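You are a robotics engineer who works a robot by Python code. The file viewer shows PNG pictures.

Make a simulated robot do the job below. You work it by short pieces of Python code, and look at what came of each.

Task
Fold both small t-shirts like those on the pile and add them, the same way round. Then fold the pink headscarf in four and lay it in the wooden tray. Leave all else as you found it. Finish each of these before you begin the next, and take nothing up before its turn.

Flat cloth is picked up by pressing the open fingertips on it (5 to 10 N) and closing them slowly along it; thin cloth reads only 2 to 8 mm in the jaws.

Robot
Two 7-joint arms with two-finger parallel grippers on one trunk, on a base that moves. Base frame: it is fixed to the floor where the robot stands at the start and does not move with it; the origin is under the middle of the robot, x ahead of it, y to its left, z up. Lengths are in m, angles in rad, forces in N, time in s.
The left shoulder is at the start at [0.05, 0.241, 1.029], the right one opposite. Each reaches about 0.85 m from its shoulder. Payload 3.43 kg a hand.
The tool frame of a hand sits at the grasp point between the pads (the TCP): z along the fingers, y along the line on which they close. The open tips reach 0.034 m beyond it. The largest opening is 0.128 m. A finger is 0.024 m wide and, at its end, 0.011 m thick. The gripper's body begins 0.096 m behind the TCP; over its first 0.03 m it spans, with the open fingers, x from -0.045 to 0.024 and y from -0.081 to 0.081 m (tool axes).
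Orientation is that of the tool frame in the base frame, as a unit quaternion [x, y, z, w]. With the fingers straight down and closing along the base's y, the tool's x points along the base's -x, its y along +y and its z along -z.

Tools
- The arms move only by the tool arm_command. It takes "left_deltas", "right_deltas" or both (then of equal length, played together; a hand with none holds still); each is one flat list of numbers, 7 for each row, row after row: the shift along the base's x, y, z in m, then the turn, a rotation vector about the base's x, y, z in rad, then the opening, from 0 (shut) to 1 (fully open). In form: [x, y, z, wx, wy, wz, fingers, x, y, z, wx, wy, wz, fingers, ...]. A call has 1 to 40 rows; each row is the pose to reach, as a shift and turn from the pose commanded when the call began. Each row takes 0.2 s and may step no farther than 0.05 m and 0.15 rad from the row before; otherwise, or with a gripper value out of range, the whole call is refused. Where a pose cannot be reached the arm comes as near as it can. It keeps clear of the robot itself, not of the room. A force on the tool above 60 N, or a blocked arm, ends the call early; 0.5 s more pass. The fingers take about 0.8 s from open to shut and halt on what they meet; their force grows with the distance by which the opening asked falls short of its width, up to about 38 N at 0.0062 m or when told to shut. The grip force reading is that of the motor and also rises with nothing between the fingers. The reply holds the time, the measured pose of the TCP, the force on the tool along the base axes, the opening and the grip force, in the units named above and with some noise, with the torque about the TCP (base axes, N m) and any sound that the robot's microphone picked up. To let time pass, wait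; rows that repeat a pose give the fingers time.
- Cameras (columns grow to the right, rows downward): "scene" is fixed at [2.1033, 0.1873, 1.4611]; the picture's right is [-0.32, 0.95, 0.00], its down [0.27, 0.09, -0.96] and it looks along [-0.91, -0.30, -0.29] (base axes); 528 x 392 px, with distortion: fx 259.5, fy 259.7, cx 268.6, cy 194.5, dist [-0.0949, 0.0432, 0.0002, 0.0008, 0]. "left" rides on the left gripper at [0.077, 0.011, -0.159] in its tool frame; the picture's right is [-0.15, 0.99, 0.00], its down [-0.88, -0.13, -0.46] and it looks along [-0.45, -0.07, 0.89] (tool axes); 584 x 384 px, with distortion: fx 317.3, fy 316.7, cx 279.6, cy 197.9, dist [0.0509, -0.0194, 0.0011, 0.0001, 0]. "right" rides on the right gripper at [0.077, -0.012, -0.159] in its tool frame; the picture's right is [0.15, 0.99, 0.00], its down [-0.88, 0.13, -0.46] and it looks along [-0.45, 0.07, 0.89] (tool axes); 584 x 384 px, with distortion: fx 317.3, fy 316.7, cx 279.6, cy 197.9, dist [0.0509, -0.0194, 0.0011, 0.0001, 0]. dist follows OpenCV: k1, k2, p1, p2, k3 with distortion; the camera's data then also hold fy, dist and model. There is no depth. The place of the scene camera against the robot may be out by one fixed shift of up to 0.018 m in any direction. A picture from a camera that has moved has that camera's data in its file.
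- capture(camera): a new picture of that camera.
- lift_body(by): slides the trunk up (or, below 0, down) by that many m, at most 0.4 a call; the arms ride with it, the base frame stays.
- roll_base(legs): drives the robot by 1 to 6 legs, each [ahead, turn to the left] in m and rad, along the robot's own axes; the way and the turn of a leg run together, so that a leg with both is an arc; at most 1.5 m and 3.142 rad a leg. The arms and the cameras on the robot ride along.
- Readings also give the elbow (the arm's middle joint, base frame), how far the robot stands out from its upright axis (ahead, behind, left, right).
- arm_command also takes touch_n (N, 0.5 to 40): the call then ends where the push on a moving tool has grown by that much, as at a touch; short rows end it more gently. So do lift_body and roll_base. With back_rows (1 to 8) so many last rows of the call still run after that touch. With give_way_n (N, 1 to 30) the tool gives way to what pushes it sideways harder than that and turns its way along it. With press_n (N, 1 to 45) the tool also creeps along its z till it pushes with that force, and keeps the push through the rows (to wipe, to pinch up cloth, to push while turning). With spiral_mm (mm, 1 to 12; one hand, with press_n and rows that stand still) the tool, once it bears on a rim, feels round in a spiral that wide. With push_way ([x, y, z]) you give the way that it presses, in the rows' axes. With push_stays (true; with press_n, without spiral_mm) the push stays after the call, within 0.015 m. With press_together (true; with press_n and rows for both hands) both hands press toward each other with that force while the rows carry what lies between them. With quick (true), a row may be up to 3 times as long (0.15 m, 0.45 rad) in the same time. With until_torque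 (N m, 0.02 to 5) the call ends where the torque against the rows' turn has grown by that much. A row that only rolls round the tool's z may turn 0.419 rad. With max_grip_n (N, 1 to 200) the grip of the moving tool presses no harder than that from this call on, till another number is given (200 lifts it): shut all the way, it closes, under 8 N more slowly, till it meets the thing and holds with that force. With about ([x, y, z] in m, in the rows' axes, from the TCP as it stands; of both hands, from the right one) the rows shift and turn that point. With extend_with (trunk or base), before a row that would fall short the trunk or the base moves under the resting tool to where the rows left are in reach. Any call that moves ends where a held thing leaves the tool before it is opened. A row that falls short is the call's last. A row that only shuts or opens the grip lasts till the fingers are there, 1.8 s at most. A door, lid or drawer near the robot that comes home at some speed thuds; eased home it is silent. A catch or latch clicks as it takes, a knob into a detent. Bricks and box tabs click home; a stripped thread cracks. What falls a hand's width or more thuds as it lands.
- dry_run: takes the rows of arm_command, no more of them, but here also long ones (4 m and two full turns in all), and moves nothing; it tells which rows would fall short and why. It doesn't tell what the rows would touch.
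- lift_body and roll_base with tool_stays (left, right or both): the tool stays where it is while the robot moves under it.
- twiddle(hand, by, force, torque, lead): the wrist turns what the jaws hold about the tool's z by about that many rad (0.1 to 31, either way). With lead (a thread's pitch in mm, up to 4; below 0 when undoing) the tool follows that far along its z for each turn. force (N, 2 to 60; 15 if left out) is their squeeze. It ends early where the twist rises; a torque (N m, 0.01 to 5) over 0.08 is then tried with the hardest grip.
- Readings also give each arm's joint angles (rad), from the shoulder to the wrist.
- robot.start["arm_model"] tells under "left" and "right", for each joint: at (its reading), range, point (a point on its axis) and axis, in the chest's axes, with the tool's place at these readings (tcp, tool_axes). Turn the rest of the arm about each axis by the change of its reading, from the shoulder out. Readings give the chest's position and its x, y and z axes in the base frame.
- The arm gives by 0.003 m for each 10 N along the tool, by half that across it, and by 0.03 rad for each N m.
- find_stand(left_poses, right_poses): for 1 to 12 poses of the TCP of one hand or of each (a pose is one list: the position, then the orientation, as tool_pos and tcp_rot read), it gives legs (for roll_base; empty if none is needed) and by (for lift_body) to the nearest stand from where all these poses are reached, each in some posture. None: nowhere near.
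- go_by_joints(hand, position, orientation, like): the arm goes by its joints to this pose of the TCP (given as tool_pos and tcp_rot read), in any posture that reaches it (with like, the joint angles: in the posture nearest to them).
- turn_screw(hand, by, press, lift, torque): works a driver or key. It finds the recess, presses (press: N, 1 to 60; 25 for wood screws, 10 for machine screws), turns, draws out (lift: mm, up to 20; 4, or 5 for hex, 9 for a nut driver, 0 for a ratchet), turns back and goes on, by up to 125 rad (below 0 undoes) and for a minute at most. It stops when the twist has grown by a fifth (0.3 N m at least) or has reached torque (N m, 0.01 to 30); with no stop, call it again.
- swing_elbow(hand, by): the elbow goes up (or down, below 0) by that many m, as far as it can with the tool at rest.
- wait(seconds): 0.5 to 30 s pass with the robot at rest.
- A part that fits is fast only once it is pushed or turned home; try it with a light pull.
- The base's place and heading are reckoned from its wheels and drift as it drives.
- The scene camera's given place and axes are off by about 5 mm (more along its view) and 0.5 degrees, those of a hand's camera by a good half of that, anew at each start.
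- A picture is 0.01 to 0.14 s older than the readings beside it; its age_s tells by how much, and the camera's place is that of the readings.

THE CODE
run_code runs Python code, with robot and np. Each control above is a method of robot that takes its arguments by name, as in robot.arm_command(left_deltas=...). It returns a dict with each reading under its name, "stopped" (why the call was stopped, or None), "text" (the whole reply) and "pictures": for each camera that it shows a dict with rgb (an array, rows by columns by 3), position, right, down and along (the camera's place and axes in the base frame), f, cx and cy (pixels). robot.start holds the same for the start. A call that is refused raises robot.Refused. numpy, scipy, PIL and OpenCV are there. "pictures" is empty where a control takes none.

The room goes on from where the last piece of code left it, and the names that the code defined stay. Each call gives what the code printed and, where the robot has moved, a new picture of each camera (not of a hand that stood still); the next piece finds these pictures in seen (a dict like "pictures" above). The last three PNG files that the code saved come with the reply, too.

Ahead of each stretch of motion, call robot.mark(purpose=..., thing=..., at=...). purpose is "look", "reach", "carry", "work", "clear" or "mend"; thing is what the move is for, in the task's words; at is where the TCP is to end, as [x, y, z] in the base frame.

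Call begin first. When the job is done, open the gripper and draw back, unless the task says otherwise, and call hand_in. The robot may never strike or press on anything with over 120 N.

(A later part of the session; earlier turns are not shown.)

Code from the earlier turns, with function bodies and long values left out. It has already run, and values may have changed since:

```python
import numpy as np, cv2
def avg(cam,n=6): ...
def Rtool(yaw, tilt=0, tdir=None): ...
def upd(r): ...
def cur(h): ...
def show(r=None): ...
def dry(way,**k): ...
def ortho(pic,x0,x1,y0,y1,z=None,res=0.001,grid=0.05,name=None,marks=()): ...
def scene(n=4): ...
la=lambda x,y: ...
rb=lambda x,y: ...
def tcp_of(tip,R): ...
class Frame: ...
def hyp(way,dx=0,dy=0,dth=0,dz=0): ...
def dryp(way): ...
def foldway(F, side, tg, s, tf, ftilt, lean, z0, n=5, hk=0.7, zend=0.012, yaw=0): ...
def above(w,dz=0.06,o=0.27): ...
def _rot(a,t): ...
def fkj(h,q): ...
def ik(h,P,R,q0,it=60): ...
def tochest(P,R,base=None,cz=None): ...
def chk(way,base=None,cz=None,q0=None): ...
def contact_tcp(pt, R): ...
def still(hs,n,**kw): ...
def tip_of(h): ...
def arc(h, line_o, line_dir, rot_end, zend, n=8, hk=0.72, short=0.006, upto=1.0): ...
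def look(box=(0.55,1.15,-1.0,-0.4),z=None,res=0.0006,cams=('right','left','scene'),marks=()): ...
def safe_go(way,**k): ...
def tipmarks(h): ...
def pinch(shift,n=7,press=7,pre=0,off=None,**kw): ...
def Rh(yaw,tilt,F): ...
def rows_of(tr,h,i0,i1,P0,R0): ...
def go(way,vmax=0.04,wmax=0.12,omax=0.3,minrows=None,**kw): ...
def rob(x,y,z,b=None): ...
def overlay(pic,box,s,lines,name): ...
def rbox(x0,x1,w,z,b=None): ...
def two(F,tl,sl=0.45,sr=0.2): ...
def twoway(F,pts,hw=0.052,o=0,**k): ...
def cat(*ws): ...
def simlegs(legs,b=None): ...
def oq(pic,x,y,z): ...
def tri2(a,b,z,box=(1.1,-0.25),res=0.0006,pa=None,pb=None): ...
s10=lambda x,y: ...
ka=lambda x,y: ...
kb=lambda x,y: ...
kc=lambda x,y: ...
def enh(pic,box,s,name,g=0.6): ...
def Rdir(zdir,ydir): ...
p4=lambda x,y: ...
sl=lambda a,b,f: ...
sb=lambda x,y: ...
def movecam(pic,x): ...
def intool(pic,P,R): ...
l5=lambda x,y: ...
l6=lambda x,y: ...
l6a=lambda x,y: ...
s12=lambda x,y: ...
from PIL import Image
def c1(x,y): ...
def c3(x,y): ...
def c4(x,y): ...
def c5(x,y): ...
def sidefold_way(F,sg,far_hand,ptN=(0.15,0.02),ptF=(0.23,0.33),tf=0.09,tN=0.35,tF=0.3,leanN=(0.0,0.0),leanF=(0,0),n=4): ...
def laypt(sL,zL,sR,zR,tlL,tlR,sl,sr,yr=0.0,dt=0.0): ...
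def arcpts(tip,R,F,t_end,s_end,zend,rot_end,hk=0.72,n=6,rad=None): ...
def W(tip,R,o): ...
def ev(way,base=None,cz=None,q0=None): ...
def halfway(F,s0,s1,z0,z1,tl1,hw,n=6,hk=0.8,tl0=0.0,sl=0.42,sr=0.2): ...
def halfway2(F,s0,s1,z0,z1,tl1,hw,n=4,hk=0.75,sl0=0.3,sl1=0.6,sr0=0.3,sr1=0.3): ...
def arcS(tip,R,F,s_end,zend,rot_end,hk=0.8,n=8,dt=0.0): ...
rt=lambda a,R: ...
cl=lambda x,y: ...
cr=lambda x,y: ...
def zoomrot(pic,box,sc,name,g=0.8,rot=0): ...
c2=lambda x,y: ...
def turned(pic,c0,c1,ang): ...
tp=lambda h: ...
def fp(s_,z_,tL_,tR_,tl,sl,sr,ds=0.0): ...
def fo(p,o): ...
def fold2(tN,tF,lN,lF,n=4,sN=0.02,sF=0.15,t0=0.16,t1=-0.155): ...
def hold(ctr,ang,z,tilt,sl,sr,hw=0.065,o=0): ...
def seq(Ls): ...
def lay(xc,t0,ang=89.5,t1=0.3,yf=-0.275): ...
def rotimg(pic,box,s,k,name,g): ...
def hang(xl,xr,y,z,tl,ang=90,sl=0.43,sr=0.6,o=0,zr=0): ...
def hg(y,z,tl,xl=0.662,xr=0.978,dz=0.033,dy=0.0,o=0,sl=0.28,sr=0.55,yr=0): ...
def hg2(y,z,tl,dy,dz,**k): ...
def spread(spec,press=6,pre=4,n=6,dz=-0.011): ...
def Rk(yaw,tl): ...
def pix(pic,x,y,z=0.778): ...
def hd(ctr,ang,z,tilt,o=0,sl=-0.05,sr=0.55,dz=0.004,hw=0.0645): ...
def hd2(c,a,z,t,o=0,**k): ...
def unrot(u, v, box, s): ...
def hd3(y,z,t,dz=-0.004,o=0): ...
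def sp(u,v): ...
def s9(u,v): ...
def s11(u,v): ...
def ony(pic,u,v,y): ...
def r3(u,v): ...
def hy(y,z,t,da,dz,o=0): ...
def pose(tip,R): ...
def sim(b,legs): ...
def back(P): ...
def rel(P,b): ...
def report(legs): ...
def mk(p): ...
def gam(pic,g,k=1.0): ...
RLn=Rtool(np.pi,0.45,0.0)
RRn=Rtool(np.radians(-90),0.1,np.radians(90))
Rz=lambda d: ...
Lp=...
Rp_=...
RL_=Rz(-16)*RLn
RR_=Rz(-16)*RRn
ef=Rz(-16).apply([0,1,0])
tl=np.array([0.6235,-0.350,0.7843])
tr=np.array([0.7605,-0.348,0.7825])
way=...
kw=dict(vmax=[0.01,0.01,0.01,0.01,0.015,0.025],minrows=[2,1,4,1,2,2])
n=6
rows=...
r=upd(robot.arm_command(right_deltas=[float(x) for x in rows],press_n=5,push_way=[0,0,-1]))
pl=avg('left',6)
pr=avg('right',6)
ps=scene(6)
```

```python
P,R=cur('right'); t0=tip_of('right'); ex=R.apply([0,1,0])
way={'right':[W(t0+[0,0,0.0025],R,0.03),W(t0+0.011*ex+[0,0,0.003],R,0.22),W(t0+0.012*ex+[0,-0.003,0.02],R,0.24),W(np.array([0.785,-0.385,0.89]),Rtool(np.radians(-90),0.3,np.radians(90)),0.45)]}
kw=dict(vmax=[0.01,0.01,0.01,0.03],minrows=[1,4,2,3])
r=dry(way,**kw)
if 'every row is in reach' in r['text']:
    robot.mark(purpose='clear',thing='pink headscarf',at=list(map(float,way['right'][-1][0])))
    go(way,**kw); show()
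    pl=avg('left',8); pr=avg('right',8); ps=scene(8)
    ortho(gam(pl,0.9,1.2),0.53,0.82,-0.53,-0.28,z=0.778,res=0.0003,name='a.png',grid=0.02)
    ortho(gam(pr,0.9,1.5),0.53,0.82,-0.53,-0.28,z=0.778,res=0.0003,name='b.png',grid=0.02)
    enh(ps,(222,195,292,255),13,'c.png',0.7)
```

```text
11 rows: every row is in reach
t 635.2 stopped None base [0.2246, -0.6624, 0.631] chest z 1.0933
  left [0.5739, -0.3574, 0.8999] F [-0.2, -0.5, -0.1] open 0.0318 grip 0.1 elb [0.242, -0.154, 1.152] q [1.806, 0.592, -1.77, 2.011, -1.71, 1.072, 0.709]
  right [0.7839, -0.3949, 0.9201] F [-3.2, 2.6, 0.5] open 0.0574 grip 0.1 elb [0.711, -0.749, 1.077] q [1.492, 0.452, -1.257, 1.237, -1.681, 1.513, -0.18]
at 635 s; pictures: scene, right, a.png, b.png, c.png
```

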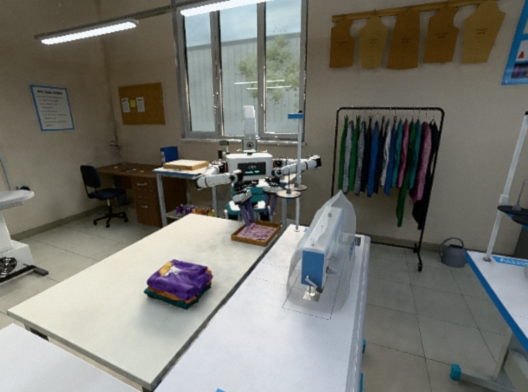

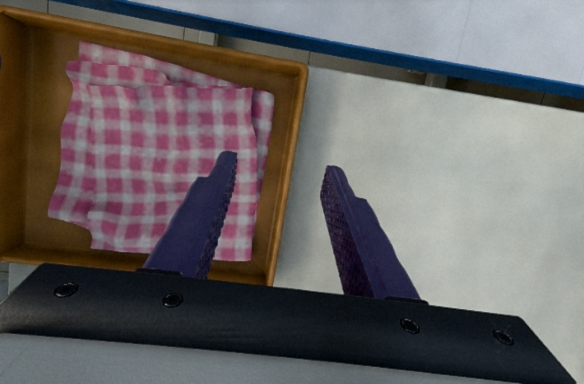

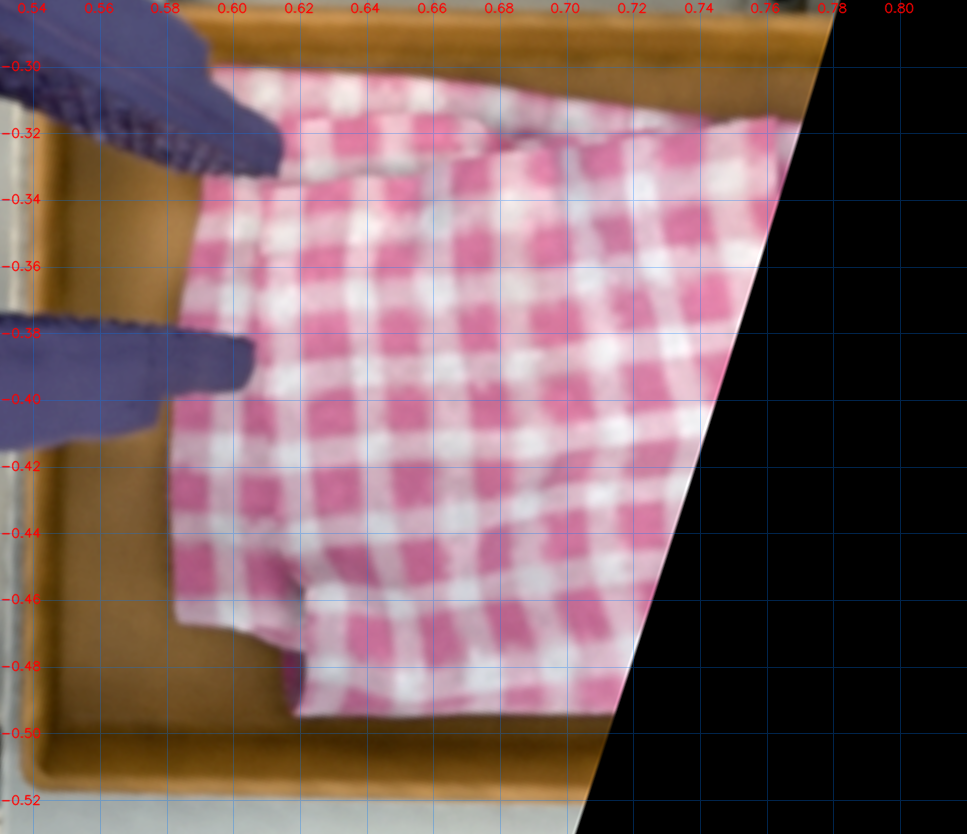

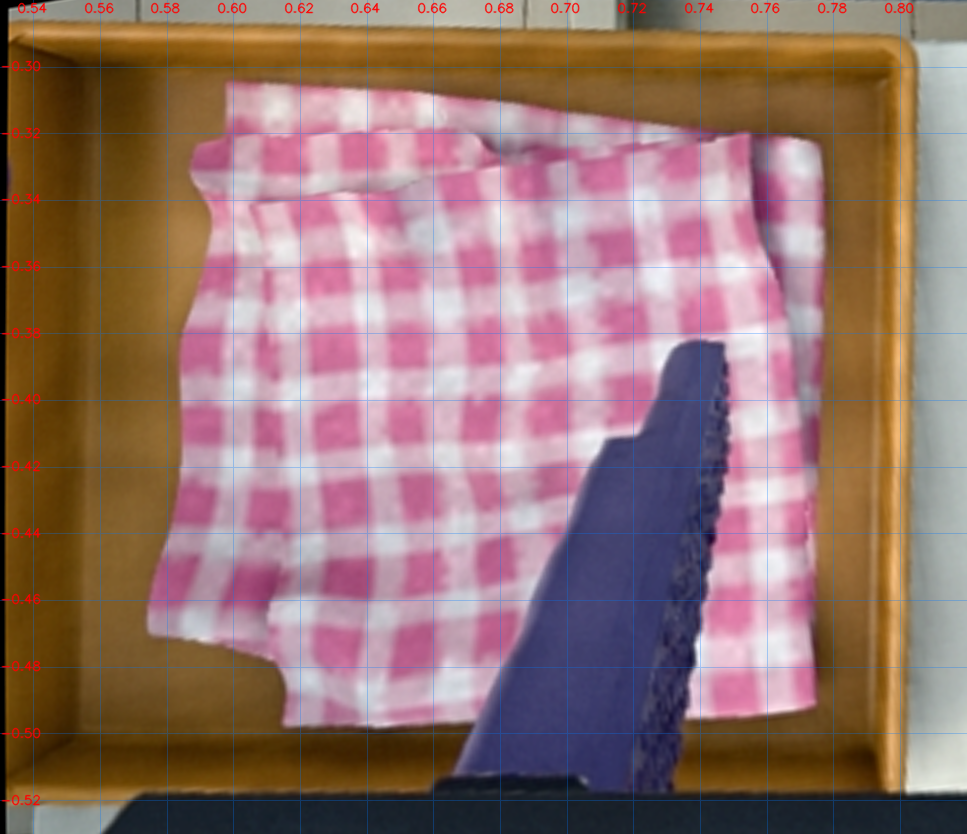

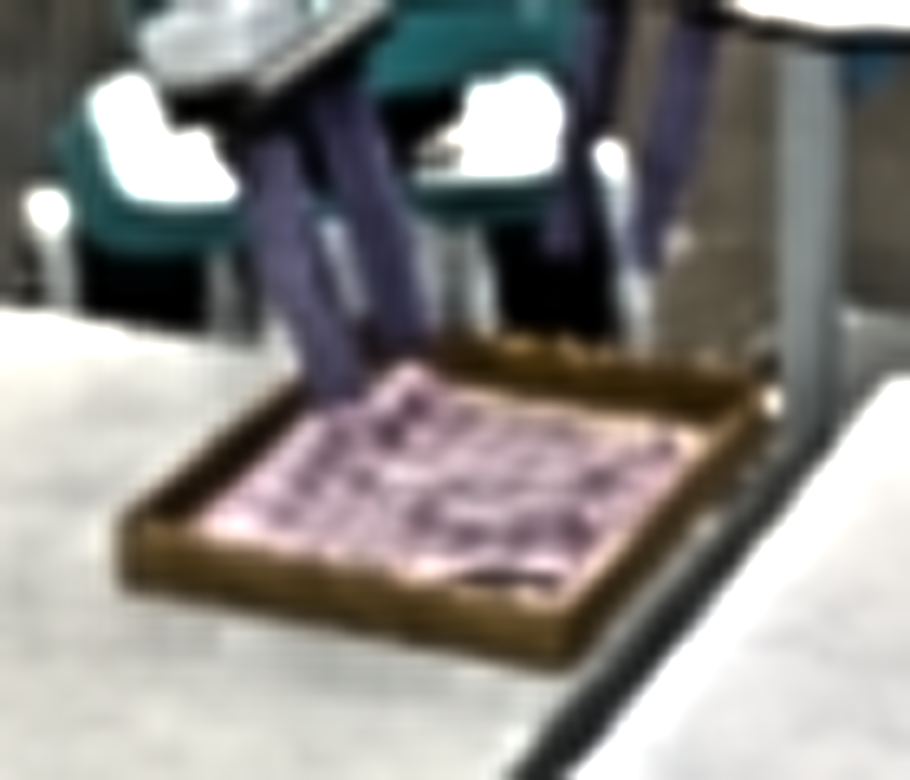

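```python
way={'left':[W(np.array([0.50,-0.43,0.96]),Rz(10)*Rtool(np.pi,0.25,0.0),1.0)],'right':[W(np.array([0.70,-0.60,0.96]),Rz(15)*Rtool(np.radians(-90),0.25,np.radians(90)),1.0)]}
r=dry(way,vmax=0.03)
if 'every row is in reach' in r['text']:
    robot.mark(purpose='clear',thing='pink headscarf in the wooden tray',at=list(map(float,way['right'][-1][0])))
    go(way,vmax=0.03); show()
ps=scene(12)
im=ps['rgb'][190:320,130:300]; Image.fromarray(cv2.resize(im,None,fx=6,fy=6,interpolation=cv2.INTER_LANCZOS4)).save('a.png')
s0=robot.start['pictures']['scene']['rgb']
A_im=cv2.resize(s0[100:330,120:330],None,fx=3,fy=3,interpolation=cv2.INTER_LANCZOS4); B_im=cv2.resize(ps['rgb'][100:330,120:330],None,fx=3,fy=3,interpolation=cv2.INTER_LANCZOS4)
Image.fromarray(np.hstack([A_im,B_im])).save('b.png')
```

```text
8 rows: every row is in reach
t 637.2 stopped None base [0.2246, -0.6624, 0.631] chest z 1.0951
  left [0.4915, -0.4312, 0.9935] F [-0.8, 0.3, 0.0] open 0.1277 grip 0.1 elb [0.262, -0.195, 1.234] q [2.072, 0.433, -1.593, 2.117, -1.323, 1.412, 1.223]
  right [0.7024, -0.6079, 0.9929] F [-0.5, 1.0, 1.4] open 0.1281 grip 0.0 elb [0.7, -0.937, 1.095] q [1.51, 1.063, -1.063, 1.981, -1.349, 1.754, -0.232]
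at 637 s; pictures: scene, right, left, a.png, b.png
```

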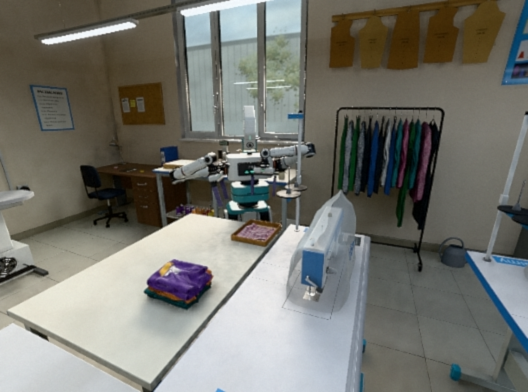

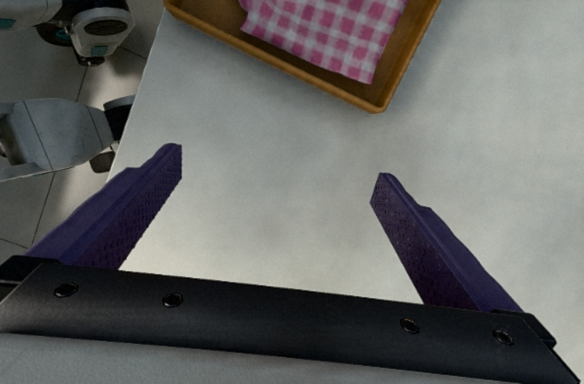

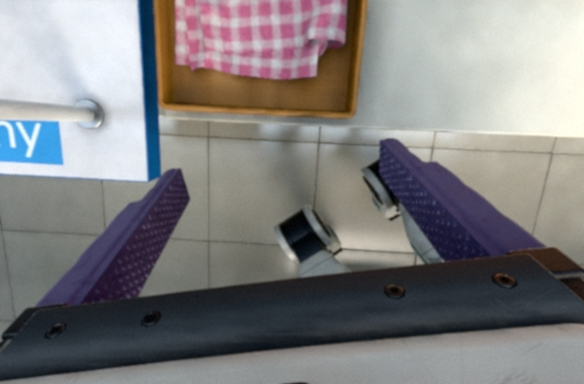

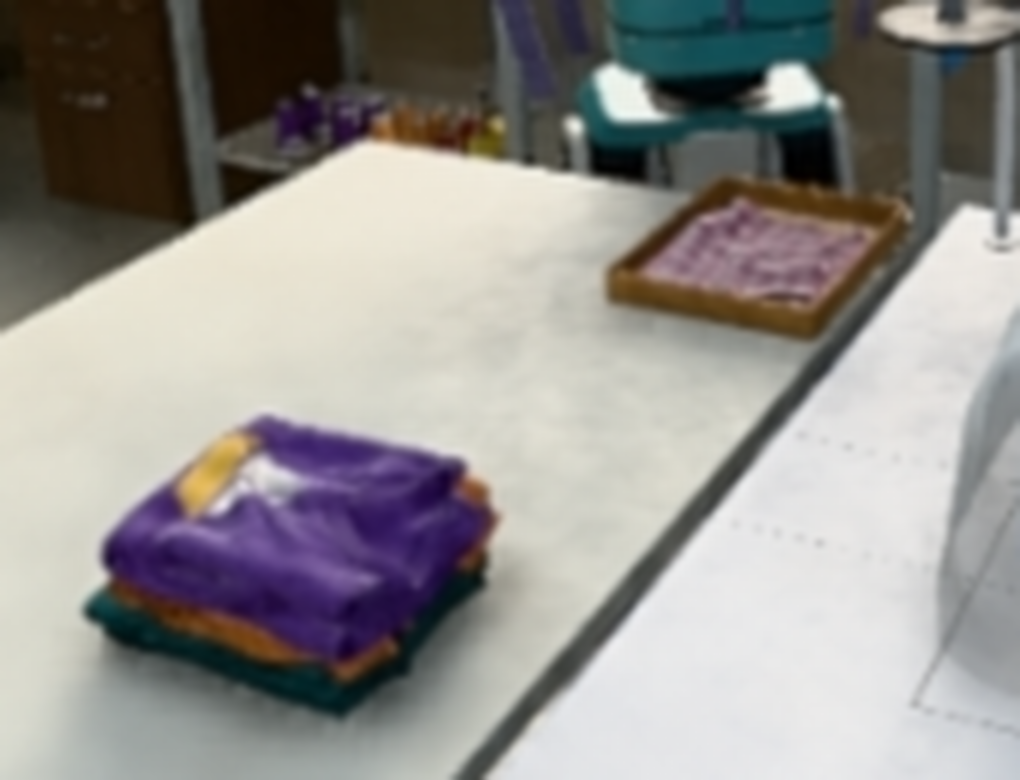

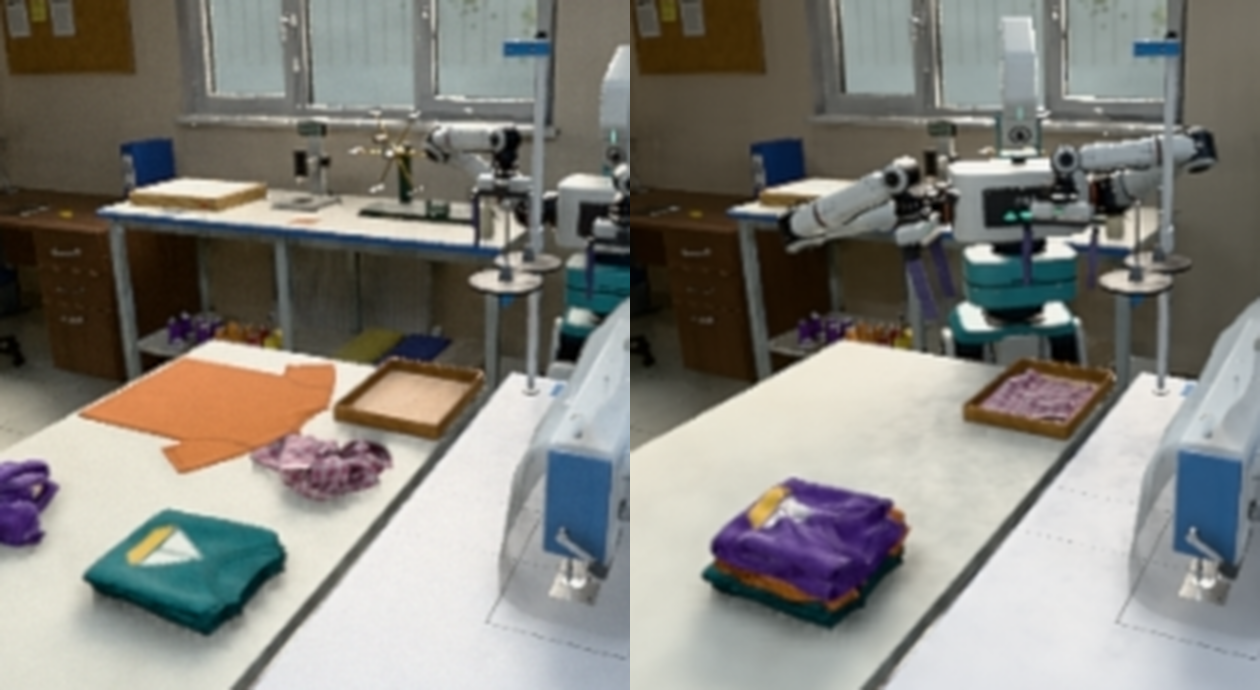

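Request:
hand_in()

```text
Handed in.
```

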